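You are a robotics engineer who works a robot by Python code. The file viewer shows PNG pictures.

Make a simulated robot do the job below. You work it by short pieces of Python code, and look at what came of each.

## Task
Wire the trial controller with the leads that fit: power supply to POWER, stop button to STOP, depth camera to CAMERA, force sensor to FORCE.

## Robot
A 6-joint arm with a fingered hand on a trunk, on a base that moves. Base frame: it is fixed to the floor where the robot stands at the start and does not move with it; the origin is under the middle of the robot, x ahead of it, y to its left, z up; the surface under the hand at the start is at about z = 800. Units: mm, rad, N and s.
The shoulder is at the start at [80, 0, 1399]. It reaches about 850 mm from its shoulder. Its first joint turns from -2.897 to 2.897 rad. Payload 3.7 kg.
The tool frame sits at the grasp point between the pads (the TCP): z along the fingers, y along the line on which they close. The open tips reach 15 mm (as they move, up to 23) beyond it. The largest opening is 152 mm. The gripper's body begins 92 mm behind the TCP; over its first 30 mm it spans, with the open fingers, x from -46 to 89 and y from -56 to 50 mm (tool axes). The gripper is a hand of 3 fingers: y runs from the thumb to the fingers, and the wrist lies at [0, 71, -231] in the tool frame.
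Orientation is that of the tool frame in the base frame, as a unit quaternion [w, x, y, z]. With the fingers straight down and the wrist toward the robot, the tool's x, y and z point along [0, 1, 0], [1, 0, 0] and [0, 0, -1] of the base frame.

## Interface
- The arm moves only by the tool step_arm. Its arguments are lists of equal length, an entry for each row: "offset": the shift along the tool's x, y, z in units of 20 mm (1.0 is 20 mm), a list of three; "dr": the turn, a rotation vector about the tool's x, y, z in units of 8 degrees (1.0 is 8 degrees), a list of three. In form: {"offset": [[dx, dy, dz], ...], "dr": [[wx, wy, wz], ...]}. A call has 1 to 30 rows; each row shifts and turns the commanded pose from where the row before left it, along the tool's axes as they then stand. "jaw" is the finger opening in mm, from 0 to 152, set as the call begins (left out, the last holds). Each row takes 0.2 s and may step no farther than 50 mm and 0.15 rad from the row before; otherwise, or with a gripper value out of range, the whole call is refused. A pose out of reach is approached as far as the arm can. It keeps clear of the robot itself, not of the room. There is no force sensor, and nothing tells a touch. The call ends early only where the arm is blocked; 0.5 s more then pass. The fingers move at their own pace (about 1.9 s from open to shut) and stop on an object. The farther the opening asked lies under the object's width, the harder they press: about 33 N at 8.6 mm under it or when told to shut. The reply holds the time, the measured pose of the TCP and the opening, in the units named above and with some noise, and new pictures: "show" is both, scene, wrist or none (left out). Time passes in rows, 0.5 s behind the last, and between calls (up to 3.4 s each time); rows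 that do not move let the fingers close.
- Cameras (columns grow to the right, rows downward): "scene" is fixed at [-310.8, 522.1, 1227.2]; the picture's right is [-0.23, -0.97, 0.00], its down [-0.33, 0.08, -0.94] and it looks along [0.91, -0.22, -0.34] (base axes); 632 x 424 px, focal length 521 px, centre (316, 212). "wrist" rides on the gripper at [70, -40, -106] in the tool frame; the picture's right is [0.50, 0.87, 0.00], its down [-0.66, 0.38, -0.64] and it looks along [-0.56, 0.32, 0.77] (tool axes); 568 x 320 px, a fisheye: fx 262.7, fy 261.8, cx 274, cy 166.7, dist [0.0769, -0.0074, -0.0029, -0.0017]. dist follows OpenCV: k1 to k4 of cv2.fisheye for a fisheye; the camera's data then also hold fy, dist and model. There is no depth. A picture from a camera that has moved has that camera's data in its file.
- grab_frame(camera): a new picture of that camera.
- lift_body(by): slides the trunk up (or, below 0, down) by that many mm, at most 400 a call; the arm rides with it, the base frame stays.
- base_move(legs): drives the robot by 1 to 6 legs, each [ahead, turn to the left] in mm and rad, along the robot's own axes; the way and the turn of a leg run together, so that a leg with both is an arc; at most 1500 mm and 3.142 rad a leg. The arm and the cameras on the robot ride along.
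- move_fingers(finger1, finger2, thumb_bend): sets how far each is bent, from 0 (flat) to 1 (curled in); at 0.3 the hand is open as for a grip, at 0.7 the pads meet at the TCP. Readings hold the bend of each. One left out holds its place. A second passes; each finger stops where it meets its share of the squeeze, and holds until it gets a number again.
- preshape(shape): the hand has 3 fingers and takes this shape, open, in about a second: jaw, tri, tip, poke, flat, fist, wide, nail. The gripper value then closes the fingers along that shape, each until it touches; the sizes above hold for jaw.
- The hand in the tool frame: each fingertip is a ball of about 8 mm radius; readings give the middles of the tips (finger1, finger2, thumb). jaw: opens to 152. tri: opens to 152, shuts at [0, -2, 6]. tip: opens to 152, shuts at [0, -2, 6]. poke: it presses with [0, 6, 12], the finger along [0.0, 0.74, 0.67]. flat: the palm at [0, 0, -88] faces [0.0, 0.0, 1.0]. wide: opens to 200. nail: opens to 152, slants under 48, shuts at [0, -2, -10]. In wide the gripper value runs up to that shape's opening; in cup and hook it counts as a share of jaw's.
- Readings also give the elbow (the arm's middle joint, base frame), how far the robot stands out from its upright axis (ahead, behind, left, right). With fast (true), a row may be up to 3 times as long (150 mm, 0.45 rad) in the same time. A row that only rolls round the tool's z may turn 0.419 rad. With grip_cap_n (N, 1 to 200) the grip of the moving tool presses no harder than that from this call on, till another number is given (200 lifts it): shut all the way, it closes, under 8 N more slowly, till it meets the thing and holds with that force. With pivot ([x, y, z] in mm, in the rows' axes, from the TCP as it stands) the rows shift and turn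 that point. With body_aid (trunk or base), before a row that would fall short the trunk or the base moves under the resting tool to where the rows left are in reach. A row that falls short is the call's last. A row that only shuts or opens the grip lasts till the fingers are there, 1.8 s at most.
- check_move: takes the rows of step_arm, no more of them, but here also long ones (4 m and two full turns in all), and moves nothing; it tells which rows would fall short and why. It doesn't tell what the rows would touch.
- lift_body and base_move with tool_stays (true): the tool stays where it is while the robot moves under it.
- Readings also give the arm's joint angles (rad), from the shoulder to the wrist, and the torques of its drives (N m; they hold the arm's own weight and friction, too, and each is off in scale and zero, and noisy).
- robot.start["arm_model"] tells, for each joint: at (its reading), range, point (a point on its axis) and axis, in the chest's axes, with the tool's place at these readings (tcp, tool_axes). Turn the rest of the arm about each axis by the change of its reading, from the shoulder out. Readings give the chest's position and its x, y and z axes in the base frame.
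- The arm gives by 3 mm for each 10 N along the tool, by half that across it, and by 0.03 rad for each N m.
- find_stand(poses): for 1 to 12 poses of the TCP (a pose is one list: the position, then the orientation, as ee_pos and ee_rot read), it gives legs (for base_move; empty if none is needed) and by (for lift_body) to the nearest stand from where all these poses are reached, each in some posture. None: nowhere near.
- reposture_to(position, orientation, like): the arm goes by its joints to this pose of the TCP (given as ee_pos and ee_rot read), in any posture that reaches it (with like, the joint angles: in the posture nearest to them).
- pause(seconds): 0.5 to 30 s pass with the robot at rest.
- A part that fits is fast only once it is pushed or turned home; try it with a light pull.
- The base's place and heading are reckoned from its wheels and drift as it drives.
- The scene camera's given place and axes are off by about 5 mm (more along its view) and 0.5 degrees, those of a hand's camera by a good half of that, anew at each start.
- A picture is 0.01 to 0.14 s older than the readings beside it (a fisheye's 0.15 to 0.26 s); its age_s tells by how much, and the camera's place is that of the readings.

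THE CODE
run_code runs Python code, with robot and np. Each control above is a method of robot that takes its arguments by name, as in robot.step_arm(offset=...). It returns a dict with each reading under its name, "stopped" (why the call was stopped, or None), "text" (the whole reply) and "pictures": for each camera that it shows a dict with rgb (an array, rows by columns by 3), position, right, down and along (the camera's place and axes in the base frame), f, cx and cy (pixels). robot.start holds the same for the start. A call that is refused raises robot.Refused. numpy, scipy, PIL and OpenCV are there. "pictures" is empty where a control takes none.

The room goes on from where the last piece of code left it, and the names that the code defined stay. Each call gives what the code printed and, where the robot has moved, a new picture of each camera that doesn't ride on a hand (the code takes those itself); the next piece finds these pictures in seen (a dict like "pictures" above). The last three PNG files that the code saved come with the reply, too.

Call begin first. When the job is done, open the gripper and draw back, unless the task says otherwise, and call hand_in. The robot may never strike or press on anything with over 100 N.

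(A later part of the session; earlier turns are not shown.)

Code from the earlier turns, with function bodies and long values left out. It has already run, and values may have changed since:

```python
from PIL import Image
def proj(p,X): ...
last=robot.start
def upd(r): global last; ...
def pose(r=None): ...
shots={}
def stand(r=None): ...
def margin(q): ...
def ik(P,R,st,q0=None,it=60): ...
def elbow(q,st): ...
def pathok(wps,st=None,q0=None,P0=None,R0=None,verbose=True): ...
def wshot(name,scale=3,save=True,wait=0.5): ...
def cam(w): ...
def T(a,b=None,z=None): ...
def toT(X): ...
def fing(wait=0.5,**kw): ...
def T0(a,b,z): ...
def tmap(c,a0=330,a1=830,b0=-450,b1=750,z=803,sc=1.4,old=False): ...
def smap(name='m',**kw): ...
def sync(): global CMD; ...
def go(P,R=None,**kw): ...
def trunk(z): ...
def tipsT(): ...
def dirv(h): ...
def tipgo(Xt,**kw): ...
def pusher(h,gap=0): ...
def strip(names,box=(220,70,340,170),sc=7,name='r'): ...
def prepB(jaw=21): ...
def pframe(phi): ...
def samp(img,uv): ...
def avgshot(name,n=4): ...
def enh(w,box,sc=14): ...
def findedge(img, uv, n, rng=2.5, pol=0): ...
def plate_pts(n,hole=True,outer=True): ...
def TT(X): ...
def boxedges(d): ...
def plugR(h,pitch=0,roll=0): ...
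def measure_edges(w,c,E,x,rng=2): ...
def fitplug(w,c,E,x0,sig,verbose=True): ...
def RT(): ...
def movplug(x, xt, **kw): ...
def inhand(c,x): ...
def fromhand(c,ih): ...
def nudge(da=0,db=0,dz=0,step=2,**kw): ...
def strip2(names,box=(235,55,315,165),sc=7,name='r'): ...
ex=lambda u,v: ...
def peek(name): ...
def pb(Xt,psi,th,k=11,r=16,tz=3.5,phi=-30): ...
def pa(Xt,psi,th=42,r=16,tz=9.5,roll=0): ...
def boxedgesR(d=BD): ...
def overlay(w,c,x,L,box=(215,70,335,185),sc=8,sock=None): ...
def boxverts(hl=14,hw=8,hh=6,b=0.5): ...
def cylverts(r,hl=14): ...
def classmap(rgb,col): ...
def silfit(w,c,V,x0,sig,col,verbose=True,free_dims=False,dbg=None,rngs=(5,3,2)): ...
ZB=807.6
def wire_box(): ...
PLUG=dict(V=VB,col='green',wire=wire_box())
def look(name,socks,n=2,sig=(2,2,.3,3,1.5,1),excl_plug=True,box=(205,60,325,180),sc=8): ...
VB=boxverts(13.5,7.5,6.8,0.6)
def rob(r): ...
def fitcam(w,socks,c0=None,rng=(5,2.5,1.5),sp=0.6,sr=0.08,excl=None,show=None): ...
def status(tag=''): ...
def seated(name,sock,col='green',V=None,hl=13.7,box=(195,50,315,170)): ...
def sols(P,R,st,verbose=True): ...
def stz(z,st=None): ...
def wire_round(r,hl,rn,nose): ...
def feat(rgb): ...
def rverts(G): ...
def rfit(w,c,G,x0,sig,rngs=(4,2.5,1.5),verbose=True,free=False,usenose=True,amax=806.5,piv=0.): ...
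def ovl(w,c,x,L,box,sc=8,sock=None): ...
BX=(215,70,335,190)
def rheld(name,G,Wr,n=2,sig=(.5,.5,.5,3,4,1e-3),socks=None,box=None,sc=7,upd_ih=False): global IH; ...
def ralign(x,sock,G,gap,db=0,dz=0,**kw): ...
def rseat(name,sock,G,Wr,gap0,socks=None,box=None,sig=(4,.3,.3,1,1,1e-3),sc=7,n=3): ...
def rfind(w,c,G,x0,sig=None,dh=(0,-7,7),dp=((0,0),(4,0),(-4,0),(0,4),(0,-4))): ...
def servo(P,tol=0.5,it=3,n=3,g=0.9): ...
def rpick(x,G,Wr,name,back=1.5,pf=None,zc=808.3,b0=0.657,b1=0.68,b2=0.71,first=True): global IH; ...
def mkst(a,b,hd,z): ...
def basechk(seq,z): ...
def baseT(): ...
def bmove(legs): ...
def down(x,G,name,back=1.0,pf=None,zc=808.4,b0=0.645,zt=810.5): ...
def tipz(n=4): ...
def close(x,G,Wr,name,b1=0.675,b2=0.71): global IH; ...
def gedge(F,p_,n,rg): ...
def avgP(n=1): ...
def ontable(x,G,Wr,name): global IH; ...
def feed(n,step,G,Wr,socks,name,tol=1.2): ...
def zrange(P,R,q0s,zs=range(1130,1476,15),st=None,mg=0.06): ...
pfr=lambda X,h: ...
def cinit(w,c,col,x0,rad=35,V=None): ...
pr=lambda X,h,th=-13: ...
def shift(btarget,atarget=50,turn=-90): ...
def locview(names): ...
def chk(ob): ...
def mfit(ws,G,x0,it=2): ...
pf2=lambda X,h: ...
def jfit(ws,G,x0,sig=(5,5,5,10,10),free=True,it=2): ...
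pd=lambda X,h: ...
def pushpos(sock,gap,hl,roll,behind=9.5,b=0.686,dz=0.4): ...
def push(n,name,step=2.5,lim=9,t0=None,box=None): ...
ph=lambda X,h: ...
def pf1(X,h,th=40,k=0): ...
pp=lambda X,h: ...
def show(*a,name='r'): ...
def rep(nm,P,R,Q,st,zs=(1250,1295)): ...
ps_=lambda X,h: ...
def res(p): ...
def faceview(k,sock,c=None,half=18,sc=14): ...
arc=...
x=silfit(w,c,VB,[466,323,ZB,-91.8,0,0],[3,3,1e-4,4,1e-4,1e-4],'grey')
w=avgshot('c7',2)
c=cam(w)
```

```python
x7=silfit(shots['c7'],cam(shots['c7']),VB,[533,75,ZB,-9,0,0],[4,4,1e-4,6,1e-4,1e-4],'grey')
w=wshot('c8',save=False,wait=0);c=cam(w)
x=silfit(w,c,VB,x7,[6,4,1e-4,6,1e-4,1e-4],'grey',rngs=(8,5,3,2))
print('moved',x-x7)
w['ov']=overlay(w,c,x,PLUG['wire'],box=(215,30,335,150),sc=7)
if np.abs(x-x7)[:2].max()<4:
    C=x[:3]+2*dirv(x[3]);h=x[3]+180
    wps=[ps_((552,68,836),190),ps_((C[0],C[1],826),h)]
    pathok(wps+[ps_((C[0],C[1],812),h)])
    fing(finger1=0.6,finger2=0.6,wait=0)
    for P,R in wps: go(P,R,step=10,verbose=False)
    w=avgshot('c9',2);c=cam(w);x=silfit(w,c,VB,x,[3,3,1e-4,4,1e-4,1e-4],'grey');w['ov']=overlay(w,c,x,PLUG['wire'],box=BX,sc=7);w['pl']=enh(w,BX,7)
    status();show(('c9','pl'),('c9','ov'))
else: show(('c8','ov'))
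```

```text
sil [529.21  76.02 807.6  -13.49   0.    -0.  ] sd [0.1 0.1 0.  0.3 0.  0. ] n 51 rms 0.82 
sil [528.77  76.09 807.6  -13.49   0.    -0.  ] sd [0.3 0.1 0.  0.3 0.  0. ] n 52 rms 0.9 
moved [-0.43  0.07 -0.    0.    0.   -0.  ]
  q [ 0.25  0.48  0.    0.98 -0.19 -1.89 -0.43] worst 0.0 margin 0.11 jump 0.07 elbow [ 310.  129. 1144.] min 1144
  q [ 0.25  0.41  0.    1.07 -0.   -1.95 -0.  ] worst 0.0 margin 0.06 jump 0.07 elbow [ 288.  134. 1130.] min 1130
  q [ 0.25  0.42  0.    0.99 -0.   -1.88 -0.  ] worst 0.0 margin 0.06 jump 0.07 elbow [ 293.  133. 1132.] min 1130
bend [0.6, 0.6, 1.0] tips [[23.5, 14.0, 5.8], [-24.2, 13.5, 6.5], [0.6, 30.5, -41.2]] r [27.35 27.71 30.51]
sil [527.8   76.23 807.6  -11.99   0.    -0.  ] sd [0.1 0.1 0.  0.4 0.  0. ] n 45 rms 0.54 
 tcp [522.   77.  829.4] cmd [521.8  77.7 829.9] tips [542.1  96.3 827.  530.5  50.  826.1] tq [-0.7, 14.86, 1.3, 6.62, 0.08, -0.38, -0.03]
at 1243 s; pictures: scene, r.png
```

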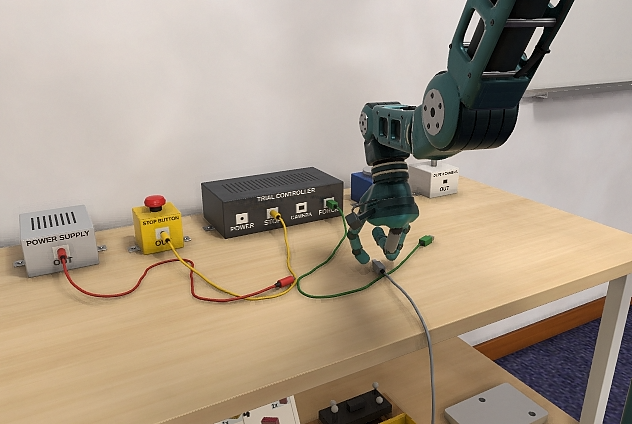

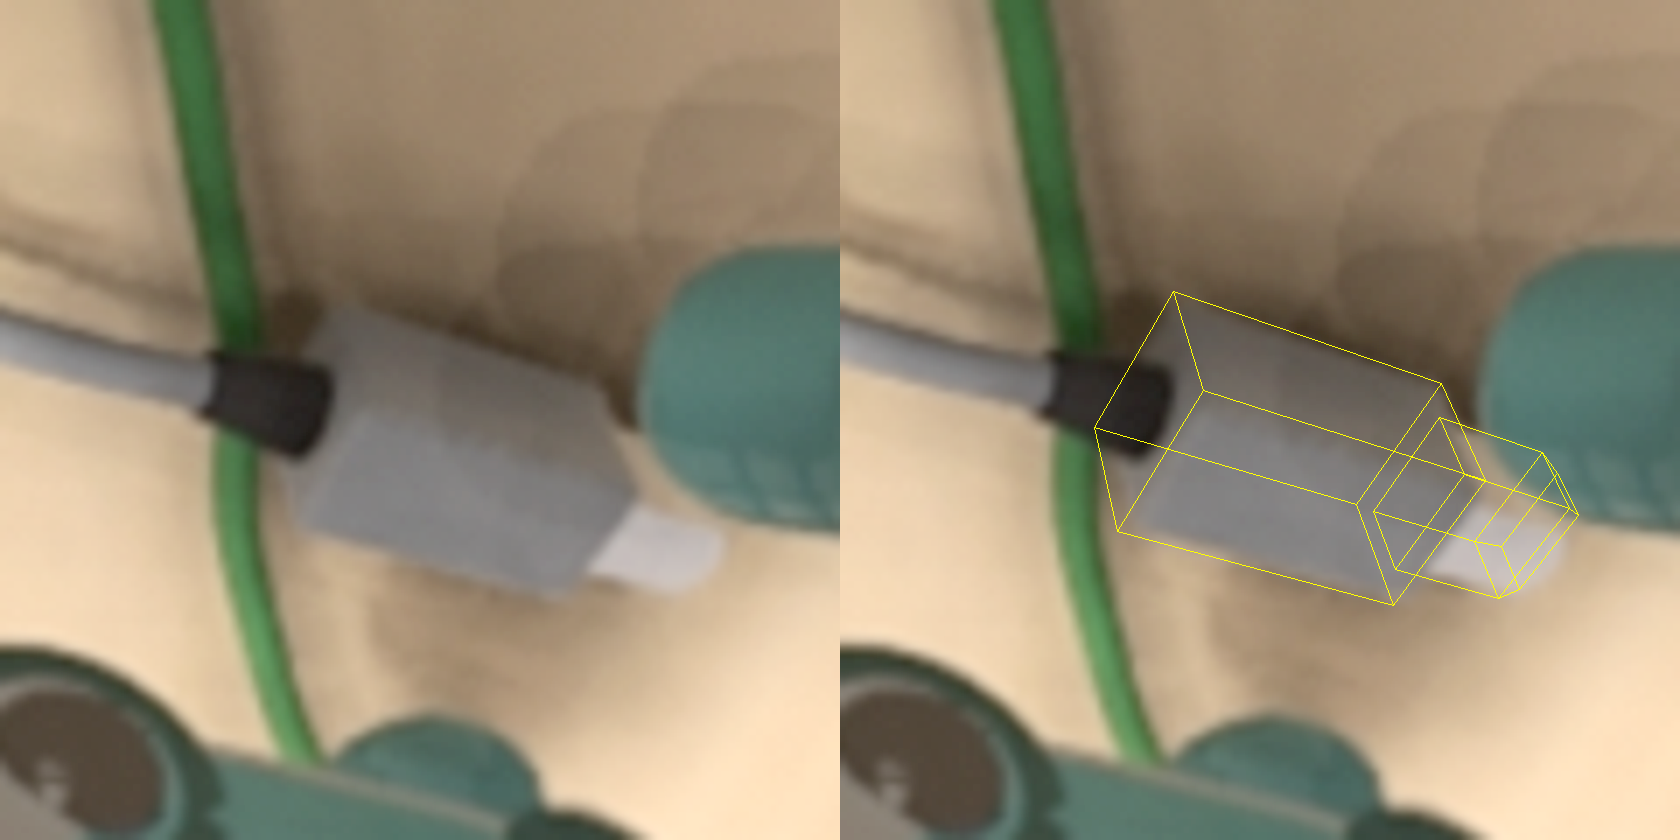

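```python
C=x[:3]+2.5*dirv(x[3]);h=x[3]+180
fing(finger1=0.625,finger2=0.625,wait=0)
print(servo(ps_((C[0],C[1],823),h)[0],it=2,tol=.7))
nudge(dz=-10.3,step=4);status()
fing(finger1=0.70,finger2=0.70,wait=0);status()
w=avgshot('d0',1);w['pl']=enh(w,BX,7);show(('d0','pl'))
# plan the lift
def segd(p0,p1,q0,q1):
    A=p0+np.linspace(0,1,30)[:,None]*(p1-p0);B=q0+np.linspace(0,1,30)[:,None]*(q1-q0);return np.linalg.norm(A[:,None]-B[None],axis=2).min()
def liftchk(wps,st):
    q=ik(*pose(),st,last['joint angles'])[0];P0,R0=pose()
    for P,R in wps:
        wv,mg,q=pathok([(P,R)],st=st,q0=q,P0=P0,R0=R0,verbose=False);P0,R0=P,R
        E=elbow(q,st);Wr=P+R@np.array([0,71,-231]);e0=T(339,100,800)
        print(toT(P).round(),q,'worst',round(wv,1),'mg',round(mg,2),'elbow',toT(E).round(),'cord-forearm',round(segd(e0,P,E,Wr)),'len',round(np.linalg.norm(P-e0)))
pl=lambda X,th,h=168:pa(X,h,th=th,tz=9.5)
lift=[pl((560,60,850),-25),pl((600,30,950),-45),pl((620,0,1100),-65),pl((600,-20,1300),-85,160),pl((560,-40,1450),-100,155),pl((540,-50,1560),-105,152)]
liftchk(lift,stand())
```

```text
bend [0.62, 0.62, 1.0] tips [[21.3, 12.4, 6.8], [-19.7, 11.4, 7.0], [0.6, 30.5, -41.2]] r [24.65 22.76 30.51]
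[ 0.23  0.59 -0.35]
 tcp [522.1  77.2 817. ] cmd [521.1  78.2 817.5] tips [540.4  94.6 813.2 529.8  55.  812.7] tq [-0.18, 14.9, 1.68, 6.46, 0.05, -0.34, -0.05]
bend [0.65, 0.65, 1.0] tips [[13.2, 6.9, 8.7], [-11.2, 6.9, 8.7], [0.6, 30.5, -41.2]] r [14.89 13.15 30.51]
 tcp [521.1  79.  818.7] cmd [521.1  78.2 817.5] tips [532.7  89.7 811.8 526.9  66.  811.8] tq [-0.82, 12.38, 1.56, 5.58, 0.11, -0.39, -0.05]
[549.  62. 855.] [ 0.28  0.32  0.    1.29 -0.01 -1.88 -0.05] worst 0.0 mg 0.11 elbow [ 262.  137. 1117.] cord-forearm 242 len 220
[588.  33. 951.] [ 0.34  0.24  0.    1.69  0.01 -1.84 -0.11] worst 0.0 mg 0.12 elbow [ 233.  138. 1106.] cord-forearm 242 len 299
[ 608.    2. 1097.] [ 0.43  0.25  0.    2.06  0.09 -1.88 -0.16] worst 0.0 mg 0.13 elbow [ 234.  126. 1108.] cord-forearm 242 len 412
[ 590.  -17. 1293.] [ 0.44  0.4   0.    2.43  0.06 -2.01 -0.02] worst 10.4 mg 0.0 elbow [ 277.  106. 1129.] cord-forearm 214 len 565
[ 553.  -37. 1440.] [ 0.5   0.61  0.    2.57  0.05 -2.01  0.  ] worst 29.6 mg 0.0 elbow [ 323.   70. 1169.] cord-forearm 138 len 689
[ 534.  -47. 1550.] [ 0.52  0.82  0.    2.57  0.02 -2.01  0.  ] worst 53.5 mg 0.0 elbow [ 364.   42. 1222.] cord-forearm 85 len 788
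at 1251 s; pictures: scene, r.png
```

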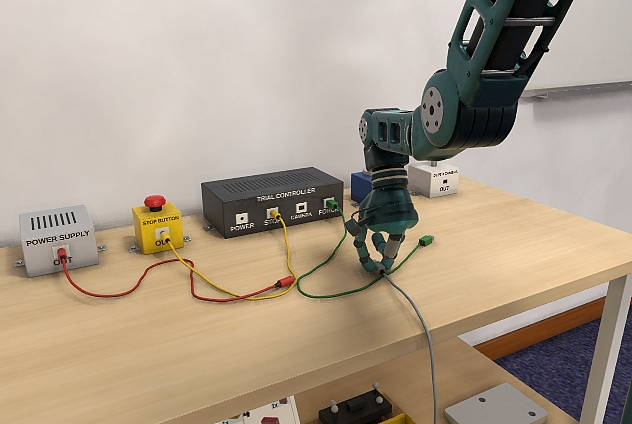

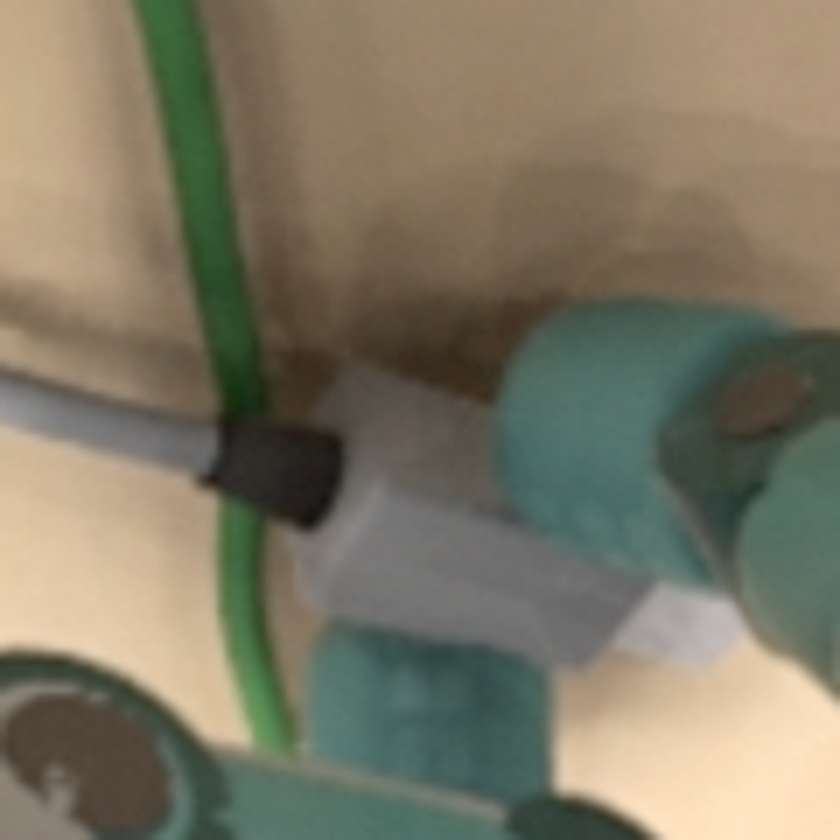

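```python
nudge(da=3,dz=10,step=4);status()
def radh(X): 
    b=baseT();return np.degrees(np.arctan2(X[1]-b[1],X[0]-b[0]-80))+180
def bestth(X,st,q0,th0=-13,h=None,mg=0.12):
    h=radh(X) if h is None else h
    for th in range(th0,-175,-3):
        P,R=pl(X,th,h);q,e=ik(P,R,st,q0,it=60)
        if e<.5 and margin(q)>mg and q[3]>0.6: return th,h,q
    return None
for z in [1430,1475]:
    st=stz(z);q=np.array(last['joint angles']);print(z)
    for X in [(560,40,860),(590,-20,960),(580,-100,1100),(560,-170,1250),(530,-230,1400),(500,-270,1500),(490,-290,1560),(490,-290,1600),(600,-350,1580),(680,-330,1560)]:
        r=bestth(X,st,q)
        if r: q=r[2];print(X,r[0],round(r[1]),q,toT(elbow(q,st)).round())
        else: print(X,None)
```

```text
tcp [523.8  77.7 826.5] cmd [524.1  78.2 827.5] tips [537.5  87.8 818.7 529.8  63.5 818.7] tq [-0.53, 15.72, 1.47, 6.61, 0.13, -0.4, 0.05]
1430
(560, 40, 860) -28 163 [ 0.31  0.3   0.    1.36 -0.   -1.87  0.  ] [ 253.  134. 1114.]
(590, -20, 960) -46 157 [ 0.41  0.25  0.    1.7  -0.   -1.84  0.  ] [ 234.  128. 1108.]
(580, -100, 1100) -67 149 [ 0.56  0.23  0.    2.05 -0.   -1.82  0.  ] [ 223.  115. 1106.]
(560, -170, 1250) -85 142 [ 0.68  0.37  0.    2.24 -0.   -1.83  0.  ] [ 250.   76. 1125.]
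(530, -230, 1400) -100 135 [ 0.8   0.63  0.    2.28 -0.   -1.86  0.  ] [ 288.   12. 1174.]
(500, -270, 1500) -109 130 [ 0.88  0.82  0.    2.23 -0.   -1.85  0.  ] [ 303.  -36. 1224.]
(490, -290, 1560) -112 128 [ 0.92  0.97  0.    2.14 -0.   -1.86  0.  ] [ 313.  -64. 1267.]
(490, -290, 1600) -115 128 [ 0.92  1.06  0.    2.1  -0.   -1.85 -0.  ] [ 321.  -74. 1293.]
(600, -350, 1580) -94 132 [ 0.85  1.35  0.    1.44 -0.   -1.86  0.  ] [ 355.  -79. 1391.]
(680, -330, 1560) -73 138 [ 0.75  1.76  0.    0.61 -0.   -1.79  0.  ] [ 369.  -48. 1528.]
1475
(560, 40, 860) -13 163 [ 0.31  0.58  0.    0.72 -0.   -1.78  0.  ] [ 334.  110. 1210.]
(590, -20, 960) -37 157 [ 0.41  0.34  0.    1.46 -0.   -1.85  0.  ] [ 260.  118. 1164.]
(580, -100, 1100) -58 149 [ 0.56  0.28  0.    1.92 -0.   -1.88  0.  ] [ 235.  108. 1156.]
(560, -170, 1250) -79 142 [ 0.68  0.34  0.    2.17 -0.   -1.84  0.  ] [ 242.   82. 1166.]
(530, -230, 1400) -97 135 [ 0.8   0.53  0.    2.26 -0.   -1.8   0.  ] [ 270.   30. 1199.]
(500, -270, 1500) -106 130 [ 0.88  0.72  0.    2.24 -0.   -1.82  0.  ] [ 289.  -19. 1242.]
(490, -290, 1560) -109 128 [ 0.92  0.88  0.    2.18 -0.   -1.85  0.  ] [ 302.  -50. 1283.]
(490, -290, 1600) -112 128 [ 0.92  0.96  0.    2.15 -0.   -1.85  0.  ] [ 311.  -62. 1308.]
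(600, -350, 1580) -91 132 [ 0.85  1.27  0.    1.5  -0.   -1.88  0.  ] [ 352.  -76. 1408.]
(680, -330, 1560) -70 138 [ 0.75  1.65  0.    0.72 -0.   -1.85  0.  ] [ 376.  -53. 1537.]
at 1252 s; pictures: scene
```

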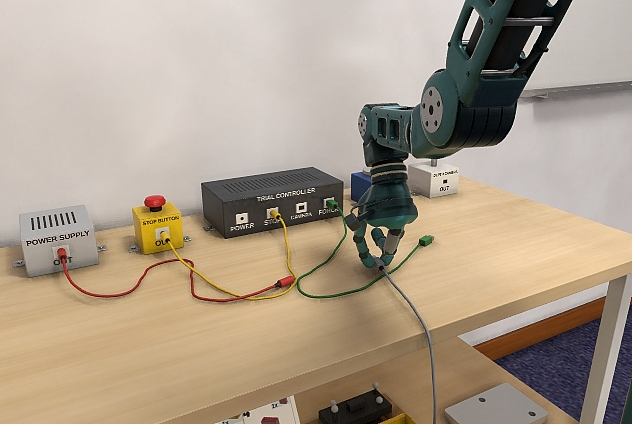

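```python
for X,th in [((560,45,862),-28),((590,-20,960),-46),((580,-100,1100),-67),((560,-170,1250),-86)]:
    go(*pl(X,th,radh(X)),step=15,verbose=False,free=False)
    w=wshot('e%d'%X[2],save=False,wait=0);w['pl']=enh(w,(215,90,335,210),4);print(X,np.array(last['fingertips'])[:2].ravel())
show(('e862','pl'),('e960','pl'),('e1100','pl'),('e1250','pl'))
```

```text
(560, 45, 862) [ 13.    8.8  10.1 -12.4   7.1   9.7]
(590, -20, 960) [ 13.    8.8  10.1 -12.4   7.1   9.7]
(580, -100, 1100) [ 13.    8.8  10.1 -12.4   7.1   9.7]
(560, -170, 1250) [ 13.    8.8  10.1 -12.4   7.1   9.7]
at 1262 s; pictures: scene, r.png
```

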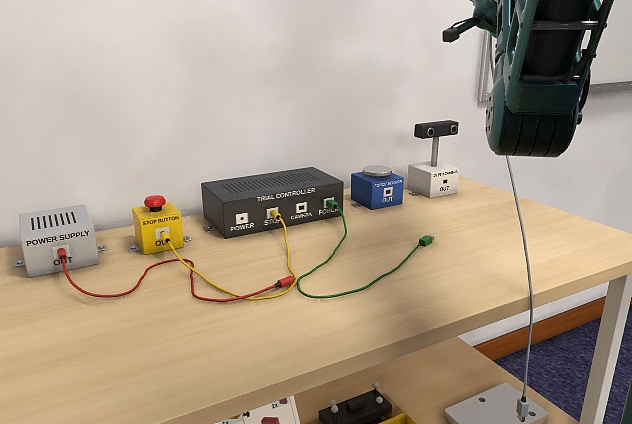

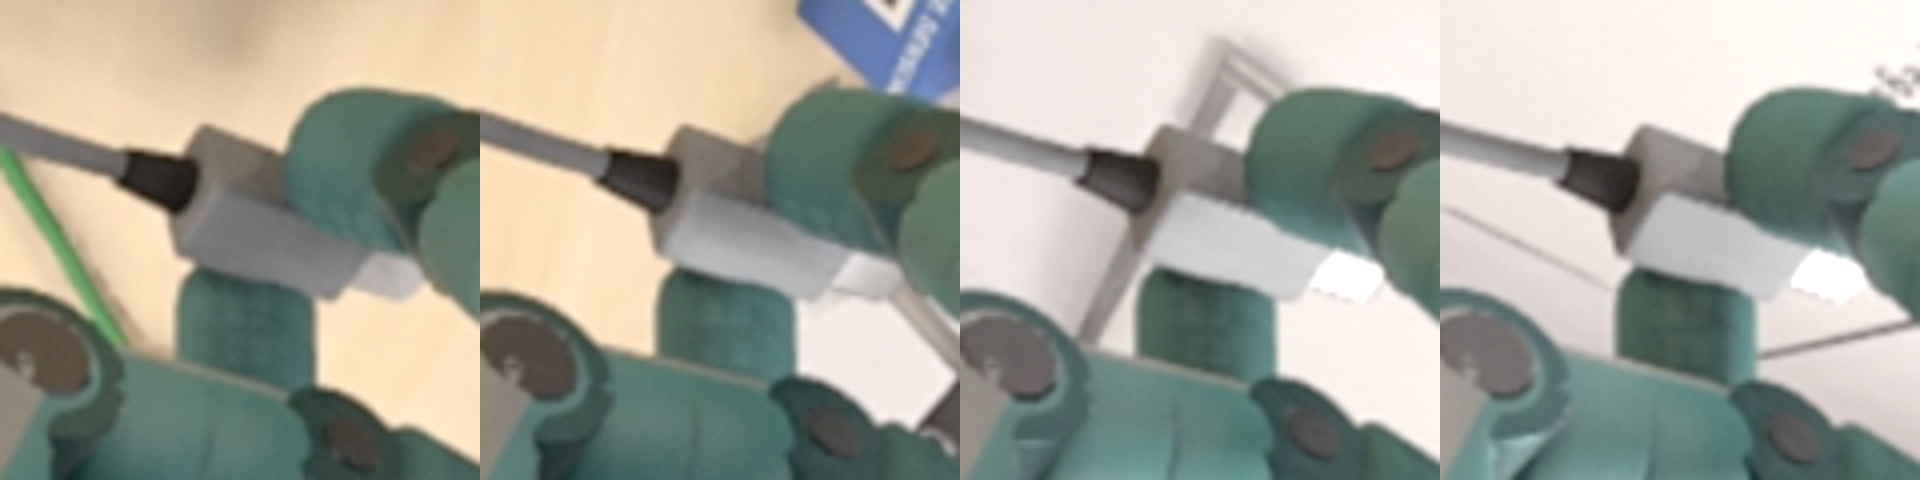

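```python
def goh(X,th0=-80,h=None,step=15):
    r=bestth(X,stand(),np.array(last['joint angles']),th0=th0,h=h)
    go(*pl(X,r[0],r[1]),step=step,verbose=False,free=False);print(X,r[0],round(r[1]),np.array(last['fingertips'])[:2].ravel(),'trunk',stand()[3])
def scn(): return robot.grab_frame(camera='scene')['pictures']['scene']
goh((500,-240,1380));s1=scn()
goh((450,-280,1480));s2=scn()
goh((420,-290,1540),step=8);s3=scn()
im=np.hstack([s['rgb'][130:400,450:632] for s in (s1,s2,s3)]);Image.fromarray(im).resize((im.shape[1]*3,im.shape[0]*3),Image.BICUBIC).save('r.png')
```

```text
(500, -240, 1380) -101 132 [ 13.    8.8  10.1 -12.4   7.1   9.7] trunk 1429.6
(450, -280, 1480) -110 125 [ 13.    8.8  10.1 -12.4   7.1   9.7] trunk 1429.6
(420, -290, 1540) -116 122 [ 13.    8.8  10.1 -12.4   7.1   9.7] trunk 1429.6
at 1271 s; pictures: scene, r.png
```

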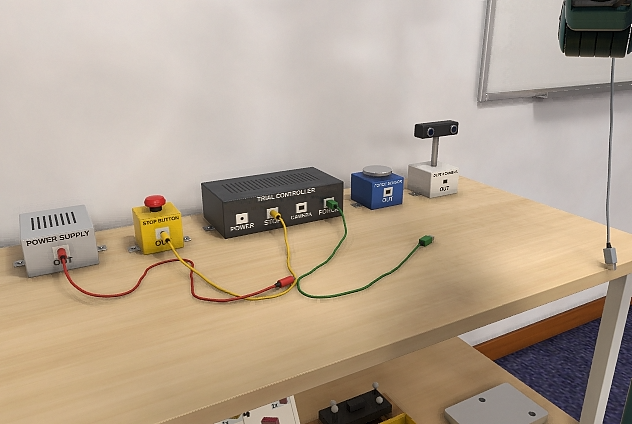

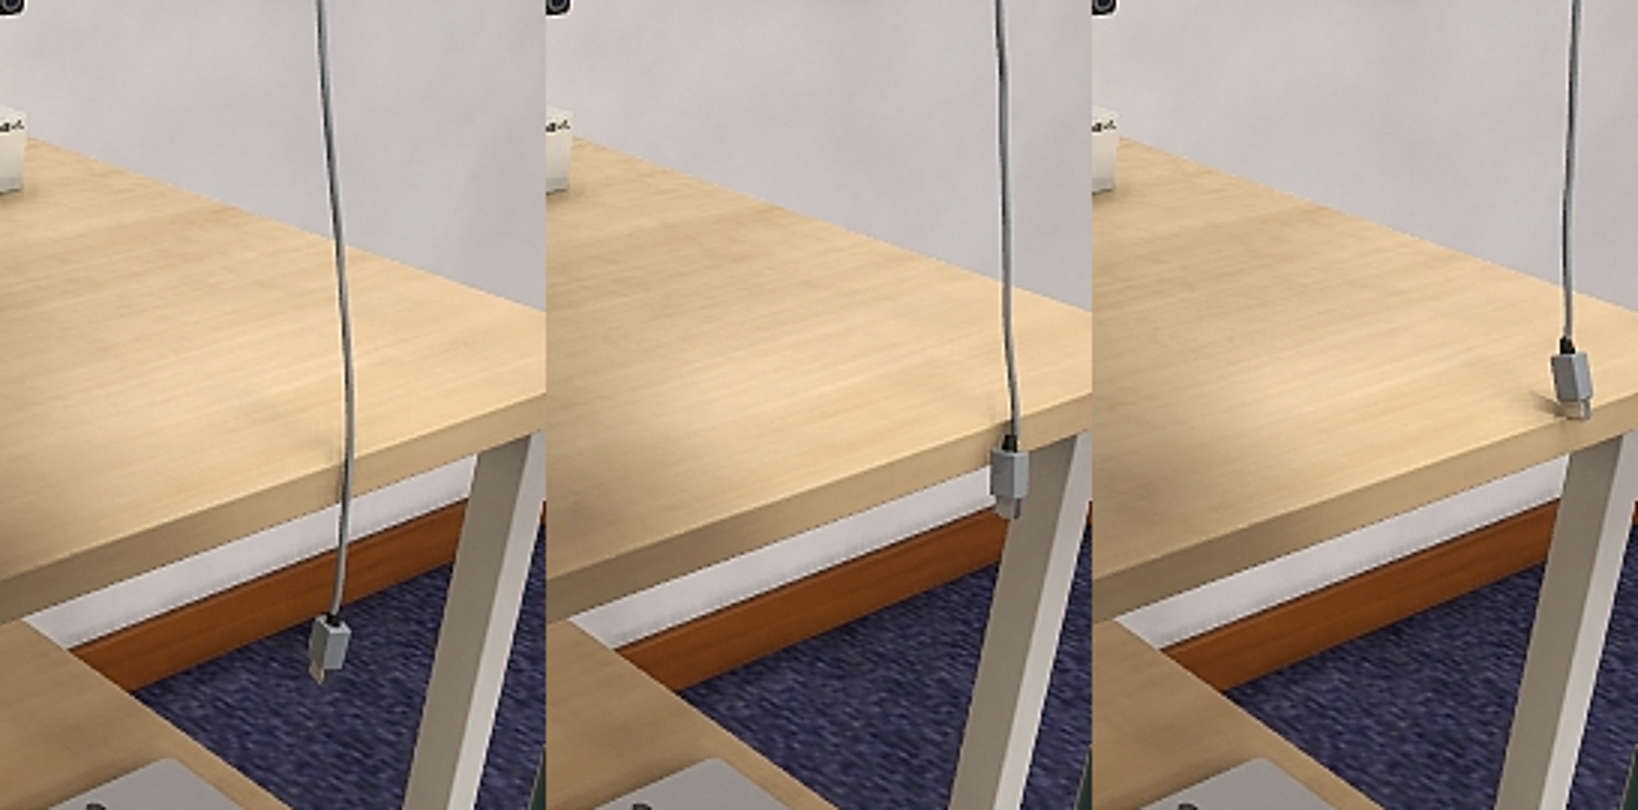

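```python
goh((385,-310,1543),step=6)
goh((385,-310,1572),step=5)
goh((480,-350,1568),step=5);s1=scn()
trk=np.array([(600,-400),(545,-290),(500,-150),(475,0),(462,130),(462,220),(470,290)],float)
u=np.r_[0,np.cumsum(np.linalg.norm(np.diff(trk,axis=0),axis=1))];print(u)
for z in [1430,1475]:
    st=stz(z);q=np.array(last['joint angles']);print(z)
    for (a,b),uu,h in zip(trk,u,[160,165,175,190,220,245,262]):
        X=(a,b,max(826,1540-max(0,uu-20)));ok=[]
        for th in range(-7,-150,-6):
            q2,e=ik(*pl(X,th,h),st,q,it=80)
            if e<.5 and margin(q2)>0.1 and q2[3]>0.6: ok.append((th,q2))
        if ok: q=ok[0][1];print(np.round(X),h,ok[0][0],ok[-1][0],q,toT(elbow(q,st)).round())
        else: print(X,None)
```

```text
(385, -310, 1543) -116 118 [ 13.    8.8  10.1 -12.4   7.1   9.7] trunk 1429.6
(385, -310, 1572) -119 118 [ 13.    8.8  10.1 -12.4   7.1   9.7] trunk 1429.6
(480, -350, 1568) -107 124 [ 13.    8.8  10.1 -12.4   7.1   9.7] trunk 1429.1
[  0.   122.98 270.04 422.11 552.76 642.76 713.21]
1430
[ 600. -400. 1540.] 160 -85 -145 [ 1.11  1.58  0.    0.75  0.5  -1.68 -0.52] [ 283. -130. 1468.]
[ 545. -290. 1437.] 165 -97 -145 [ 1.16  0.92  0.    1.77  0.74 -1.83 -0.36] [ 247.  -93. 1250.]
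[ 500. -150. 1290.] 175 -97 -145 [ 1.18  0.36  0.    2.19  0.87 -1.81 -0.52] [ 187.   31. 1124.]
[ 475.    0. 1138.] 190 -85 -145 [ 1.08 -0.05  0.    2.29  0.76 -1.83 -0.88] [ 135.  158. 1087.]
[ 462.  130. 1007.] 220 -67 -133 [ 0.76 -0.11  0.    2.09  0.49 -1.87 -1.26] [ 124.  175. 1087.]
[462. 220. 917.] 245 -43 -103 [ 0.22 -0.01  0.    1.89  0.05 -1.87 -1.33] [ 158.  166. 1088.]
[470. 290. 847.] 262 -13 -79 [-0.33  0.2   0.    1.47 -0.44 -1.88 -1.18] [ 223.  208. 1103.]
1475
[ 600. -400. 1540.] 160 -79 -145 [ 1.1   1.54  0.    0.75  0.44 -1.73 -0.54] [ 287. -129. 1501.]
[ 545. -290. 1437.] 165 -91 -145 [ 1.15  0.88  0.    1.76  0.68 -1.89 -0.4 ] [ 246.  -85. 1283.]
[ 500. -150. 1290.] 175 -91 -145 [ 1.17  0.33  0.    2.16  0.78 -1.84 -0.59] [ 184.   43. 1163.]
[ 475.    0. 1138.] 190 -79 -145 [ 1.04 -0.08  0.    2.22  0.65 -1.81 -0.93] [ 131.  165. 1132.]
[ 462.  130. 1007.] 220 -55 -121 [ 0.62 -0.1   0.    2.05  0.26 -1.87 -1.21] [ 128.  172. 1132.]
[462. 220. 917.] 245 -31 -91 [ 0.07  0.02  0.    1.76 -0.15 -1.84 -1.22] [ 170.  171. 1135.]
[470. 290. 847.] 262 -7 -73 [-0.39  0.26  0.    1.21 -0.49 -1.77 -1.05] [ 239.  221. 1154.]
at 1281 s; pictures: scene
```

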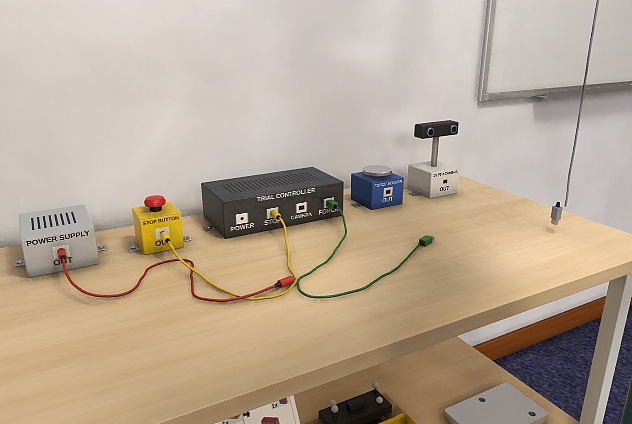

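```python
def zoomsc(s,X,hw=40,sc=6):
    u_,v_=proj(cam(s) if 'P' in s else s,T(X));u_,v_=int(u_),int(v_)
    return np.array(Image.fromarray(s['rgb']).crop((u_-hw,v_-hw,u_+hw,v_+hw)).resize((2*hw*sc,2*hw*sc),Image.BICUBIC))
go(*pl((600,-400,1566),-103,160),step=5,astep=0.02,verbose=False,free=False);upd(robot.pause(seconds=2));s1=scn()
go(*pl((598,-395,1545),-103,160),step=5,verbose=False,free=False);upd(robot.pause(seconds=1));s2=scn()
go(*pl((575,-345,1500),-103,162),step=6,verbose=False,free=False);upd(robot.pause(seconds=1));s3=scn()
print(last['fingertips'])
try:
    Image.fromarray(np.hstack([zoomsc(s,(600,-400,830)) for s in (s1,s2,s3)])).save('r.png')
except Exception as e: print(e)
```

```text
[[12.4, 8.2, 10.9], [-12.4, 7.1, 9.7], [0.6, 30.5, -41.2]]
at 1300 s; pictures: scene, r.png
```

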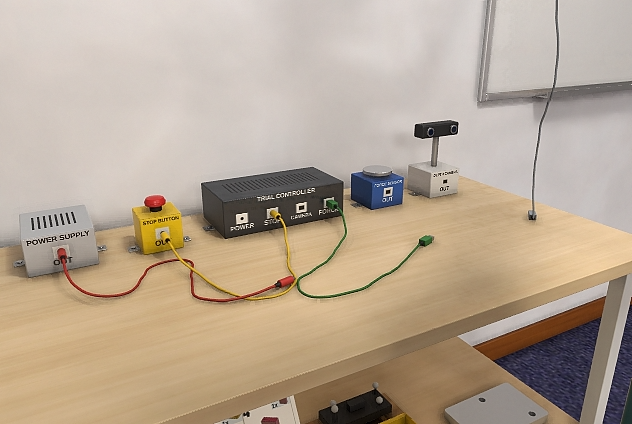

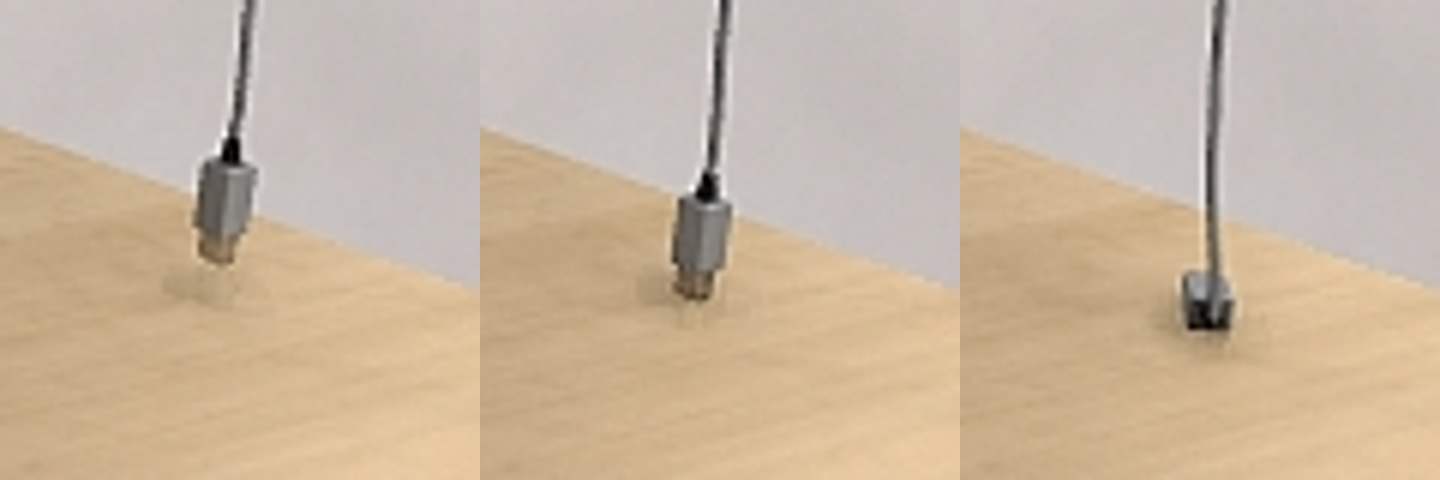

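```python
seq=[((545,-285,1450),-103,165),((505,-150,1335),-103,175),((480,0,1195),-95,190)]
pathok([pl(*s) for s in seq])
for s in seq: go(*pl(*s),step=12,verbose=False,free=False)
print(last['fingertips']);s1=scn()
Image.fromarray(s1['rgb'][100:380,250:632]).resize((382*4,280*4),Image.BICUBIC).save('r.png')
```

```text
q [ 1.16  0.88  0.    1.8   0.77 -1.73 -0.35] worst 0.0 margin 0.28 jump 0.08 elbow [ 244.  -86. 1238.] min 1238
  q [ 1.17  0.42  0.    2.21  0.92 -1.76 -0.45] worst 0.0 margin 0.24 jump 0.08 elbow [ 194.   17. 1131.] min 1131
  q [ 1.1  -0.03  0.    2.33  0.92 -1.77 -0.81] worst 0.0 margin 0.22 jump 0.08 elbow [ 138.  150. 1087.] min 1087
[[12.4, 8.2, 10.9], [-12.4, 7.1, 9.7], [0.6, 30.5, -41.2]]
at 1310 s; pictures: scene, r.png
```

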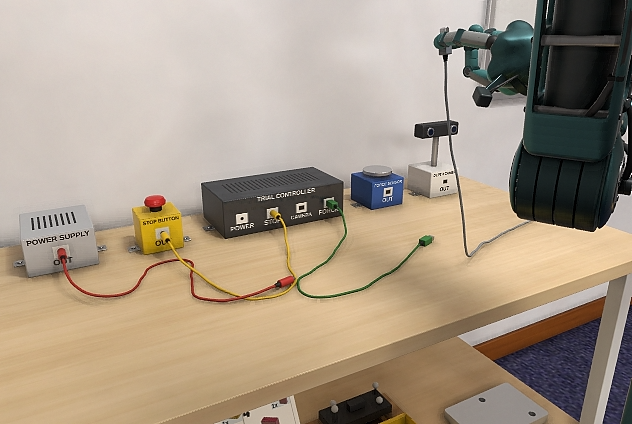

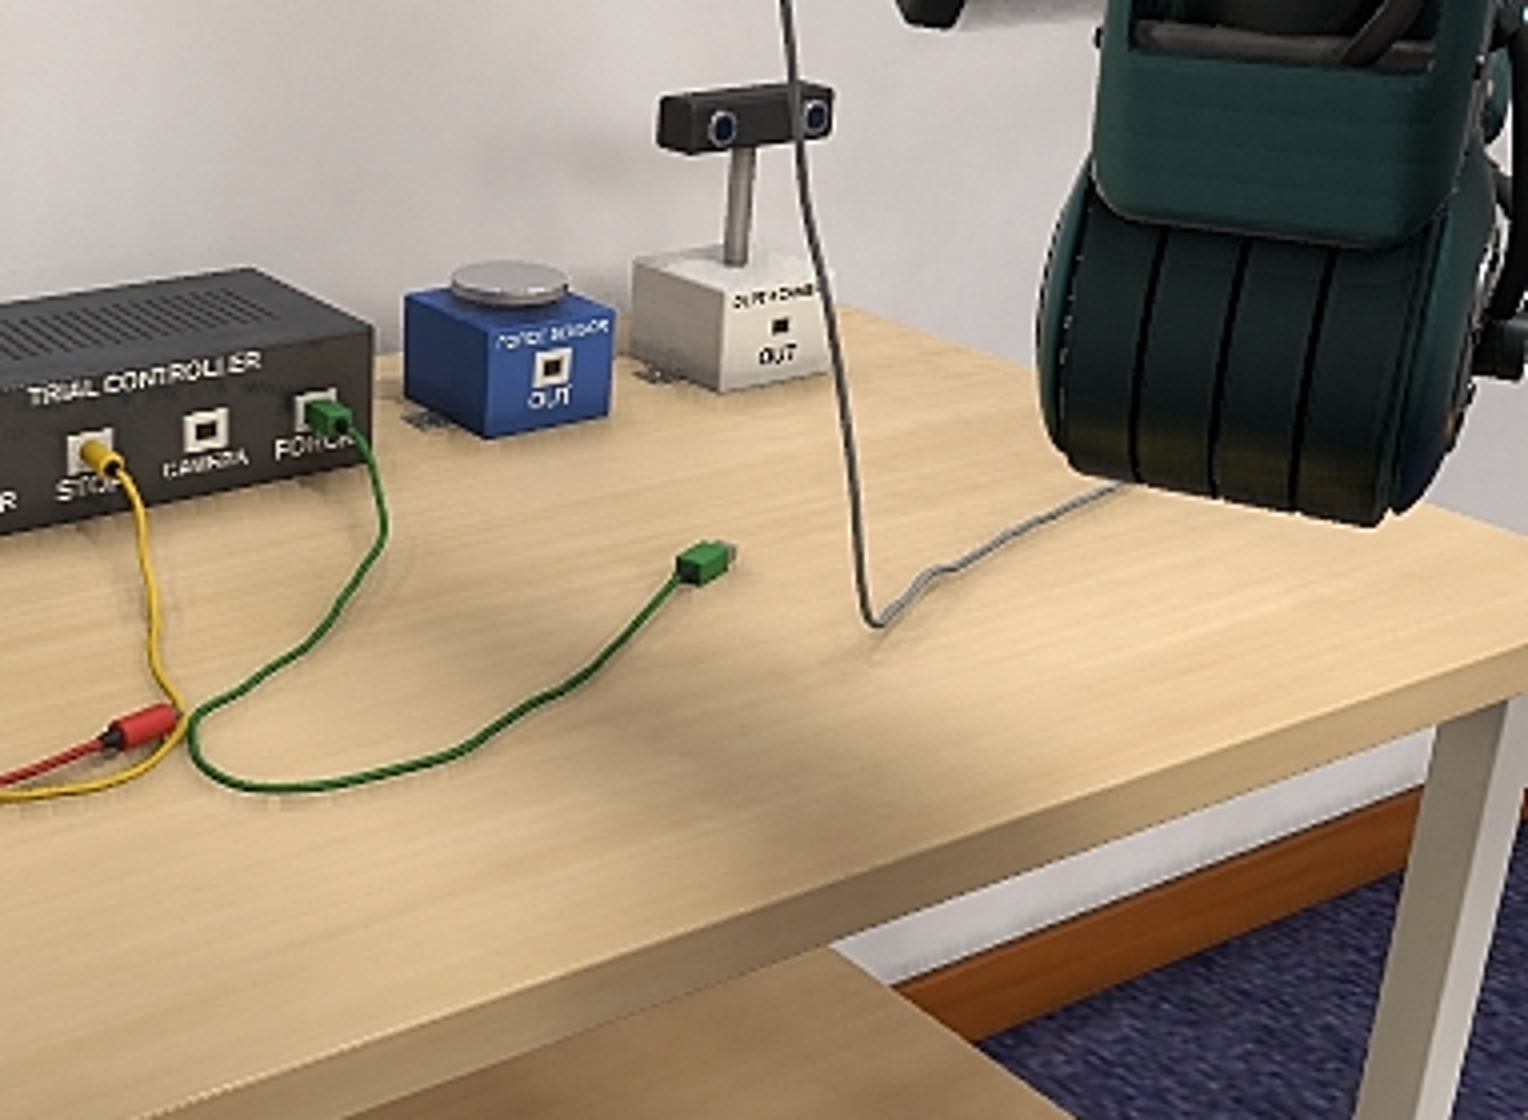

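```python
seq=[((462,115,1075),-85,215),((452,200,965),-65,240),((450,255,885),-42,258),((452,282,838),-20,266),((452,287,822),-13,268)]
pathok([pl(*s) for s in seq])
for s in seq: go(*pl(*s),step=12,verbose=False,free=False)
status();s1=scn()
w=avgshot('d1',1);w['pl']=enh(w,BX,7);show(('d1','pl'))
tmap(s1,330,830,-520,420,803,1.6).save('map.png')
```

```text
q [ 0.94 -0.14  0.    2.12  0.82 -1.83 -1.25] worst 0.0 margin 0.17 jump 0.05 elbow [ 118.  184. 1086.] min 1086
  q [ 0.56 -0.08  0.    1.93  0.45 -1.83 -1.47] worst 0.0 margin 0.16 jump 0.05 elbow [ 133.  170. 1086.] min 1086
  q [ 0.12  0.01  0.    1.76  0.04 -1.77 -1.45] worst 0.0 margin 0.16 jump 0.06 elbow [ 164.  170. 1088.] min 1086
  q [-0.24  0.11  0.    1.56 -0.34 -1.78 -1.3 ] worst 0.0 margin 0.16 jump 0.07 elbow [ 195.  192. 1094.] min 1086
  q [-0.34  0.15  0.    1.45 -0.44 -1.77 -1.23] worst 0.0 margin 0.16 jump 0.07 elbow [ 206.  203. 1097.] min 1086
 tcp [454.2 276.4 830.5] cmd [451.7 277.1 829.5] tips [442.1 287.3 821.7 466.9 285.1 822.7] tq [-0.76, 11.42, 1.55, 6.55, -0.25, -0.29, 0.03]
at 1322 s; pictures: scene, r.png, map.png
```

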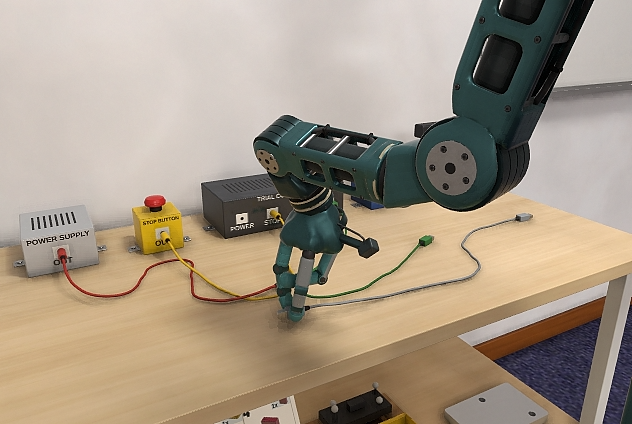

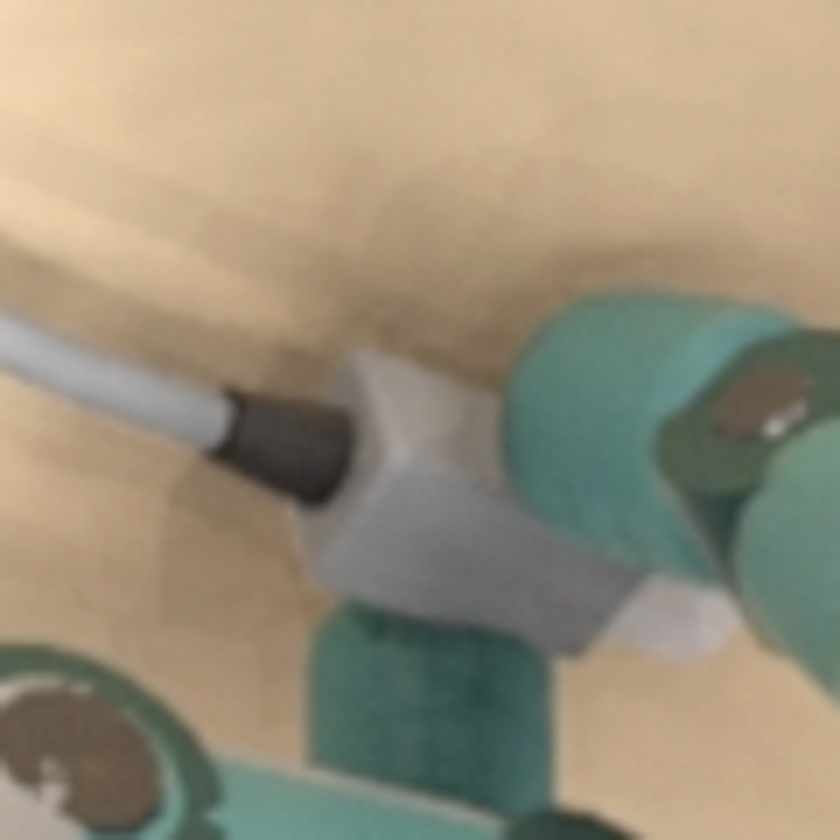

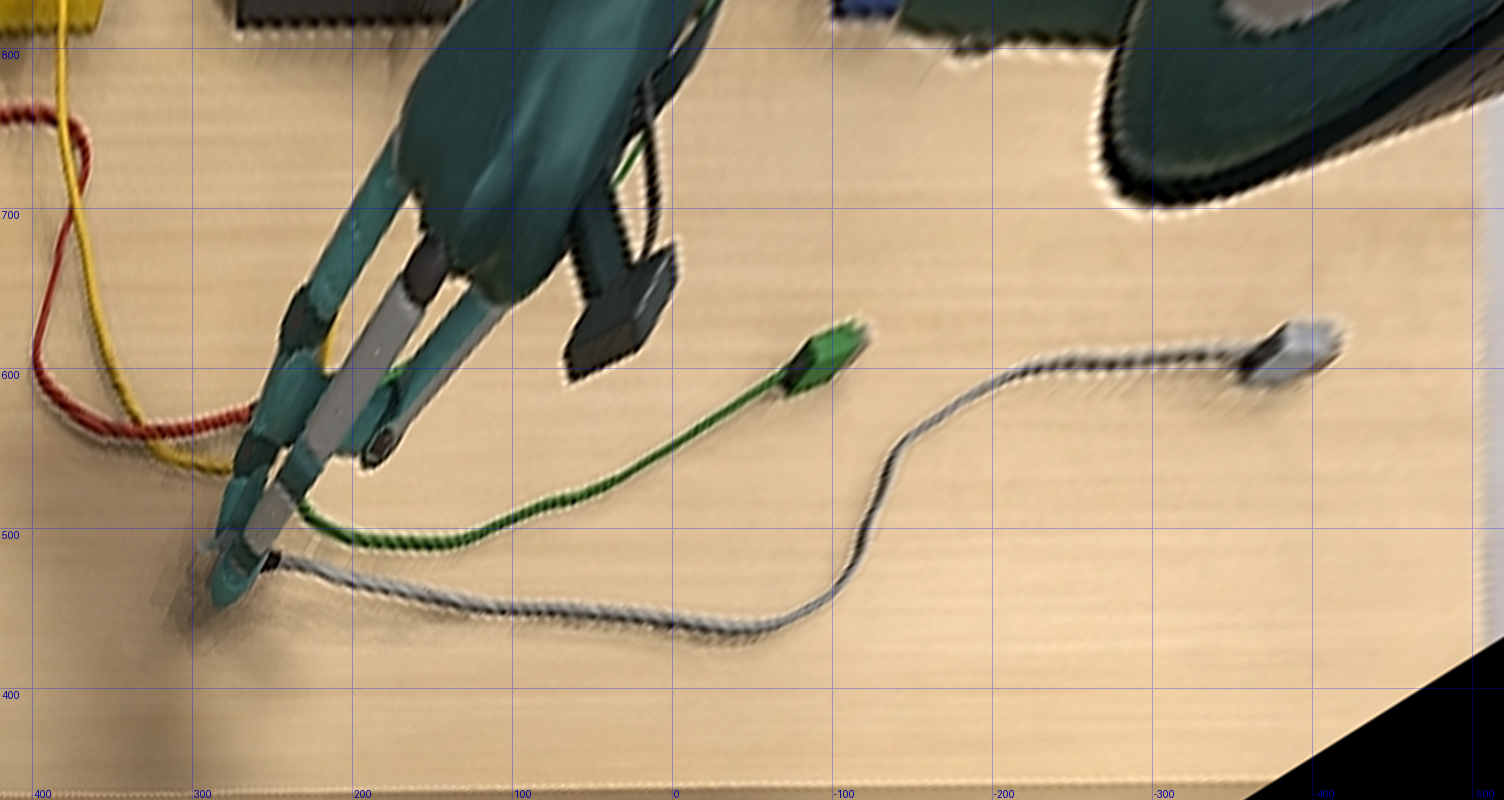

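```python
nudge(dz=-6,step=3);status()
nudge(dz=812.8-tipsT()[:2,2].mean(),step=2);status()
fing(finger1=0.635,finger2=0.635,wait=0);fing(finger1=0.6,finger2=0.6,wait=0)
nudge(dz=14,step=5)
w=avgshot('d2',3);c=cam(w);w['pl']=enh(w,BX,7)
VBS=VB[:,[0,2,1]]
xa=silfit(w,c,VB,[454,284,ZB,88,0,0],[4,4,1e-4,6,1e-4,1e-4],'grey',rngs=(8,5,3,2));xb=silfit(w,c,VBS,[454,284,808.3,88,0,0],[4,4,1e-4,6,1e-4,1e-4],'grey',rngs=(8,5,3,2))
xs=xb.copy();xs[5]=90
w['ov']=overlay(w,c,xs,PLUG['wire'],box=BX,sc=7);show(('d2','pl'),('d2','ov'))
```

```text
tcp [453.7 276.3 825.9] cmd [451.7 277.1 823.5] tips [441.7 287.2 817.1 466.4 285.  818.1] tq [-0.81, 10.17, 1.57, 7.04, -0.2, -0.29, -0.07]
 tcp [454.3 276.5 819.4] cmd [451.7 277.1 818.7] tips [442.3 287.4 810.6 467.  285.2 811.6] tq [-0.74, 10.53, 1.97, 6.53, -0.01, -0.17, -0.03]
bend [0.63, 0.63, 1.0] tips [[17.8, 9.4, 6.5], [-17.7, 10.6, 7.4], [0.6, 30.5, -41.2]] r [20.13 20.63 30.51]
bend [0.6, 0.6, 1.0] tips [[23.8, 14.0, 6.5], [-23.6, 12.7, 6.4], [0.6, 30.5, -41.2]] r [27.61 26.8  30.51]
sil [450.86 284.54 807.6   91.76   0.     0.  ] sd [0.1 0.1 0.  0.6 0.  0. ] n 44 rms 0.61 
sil [450.38 283.91 808.3   93.06   0.     0.  ] sd [0.1 0.1 0.  0.6 0.  0. ] n 47 rms 0.61
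at 1327 s; pictures: scene, r.png
```

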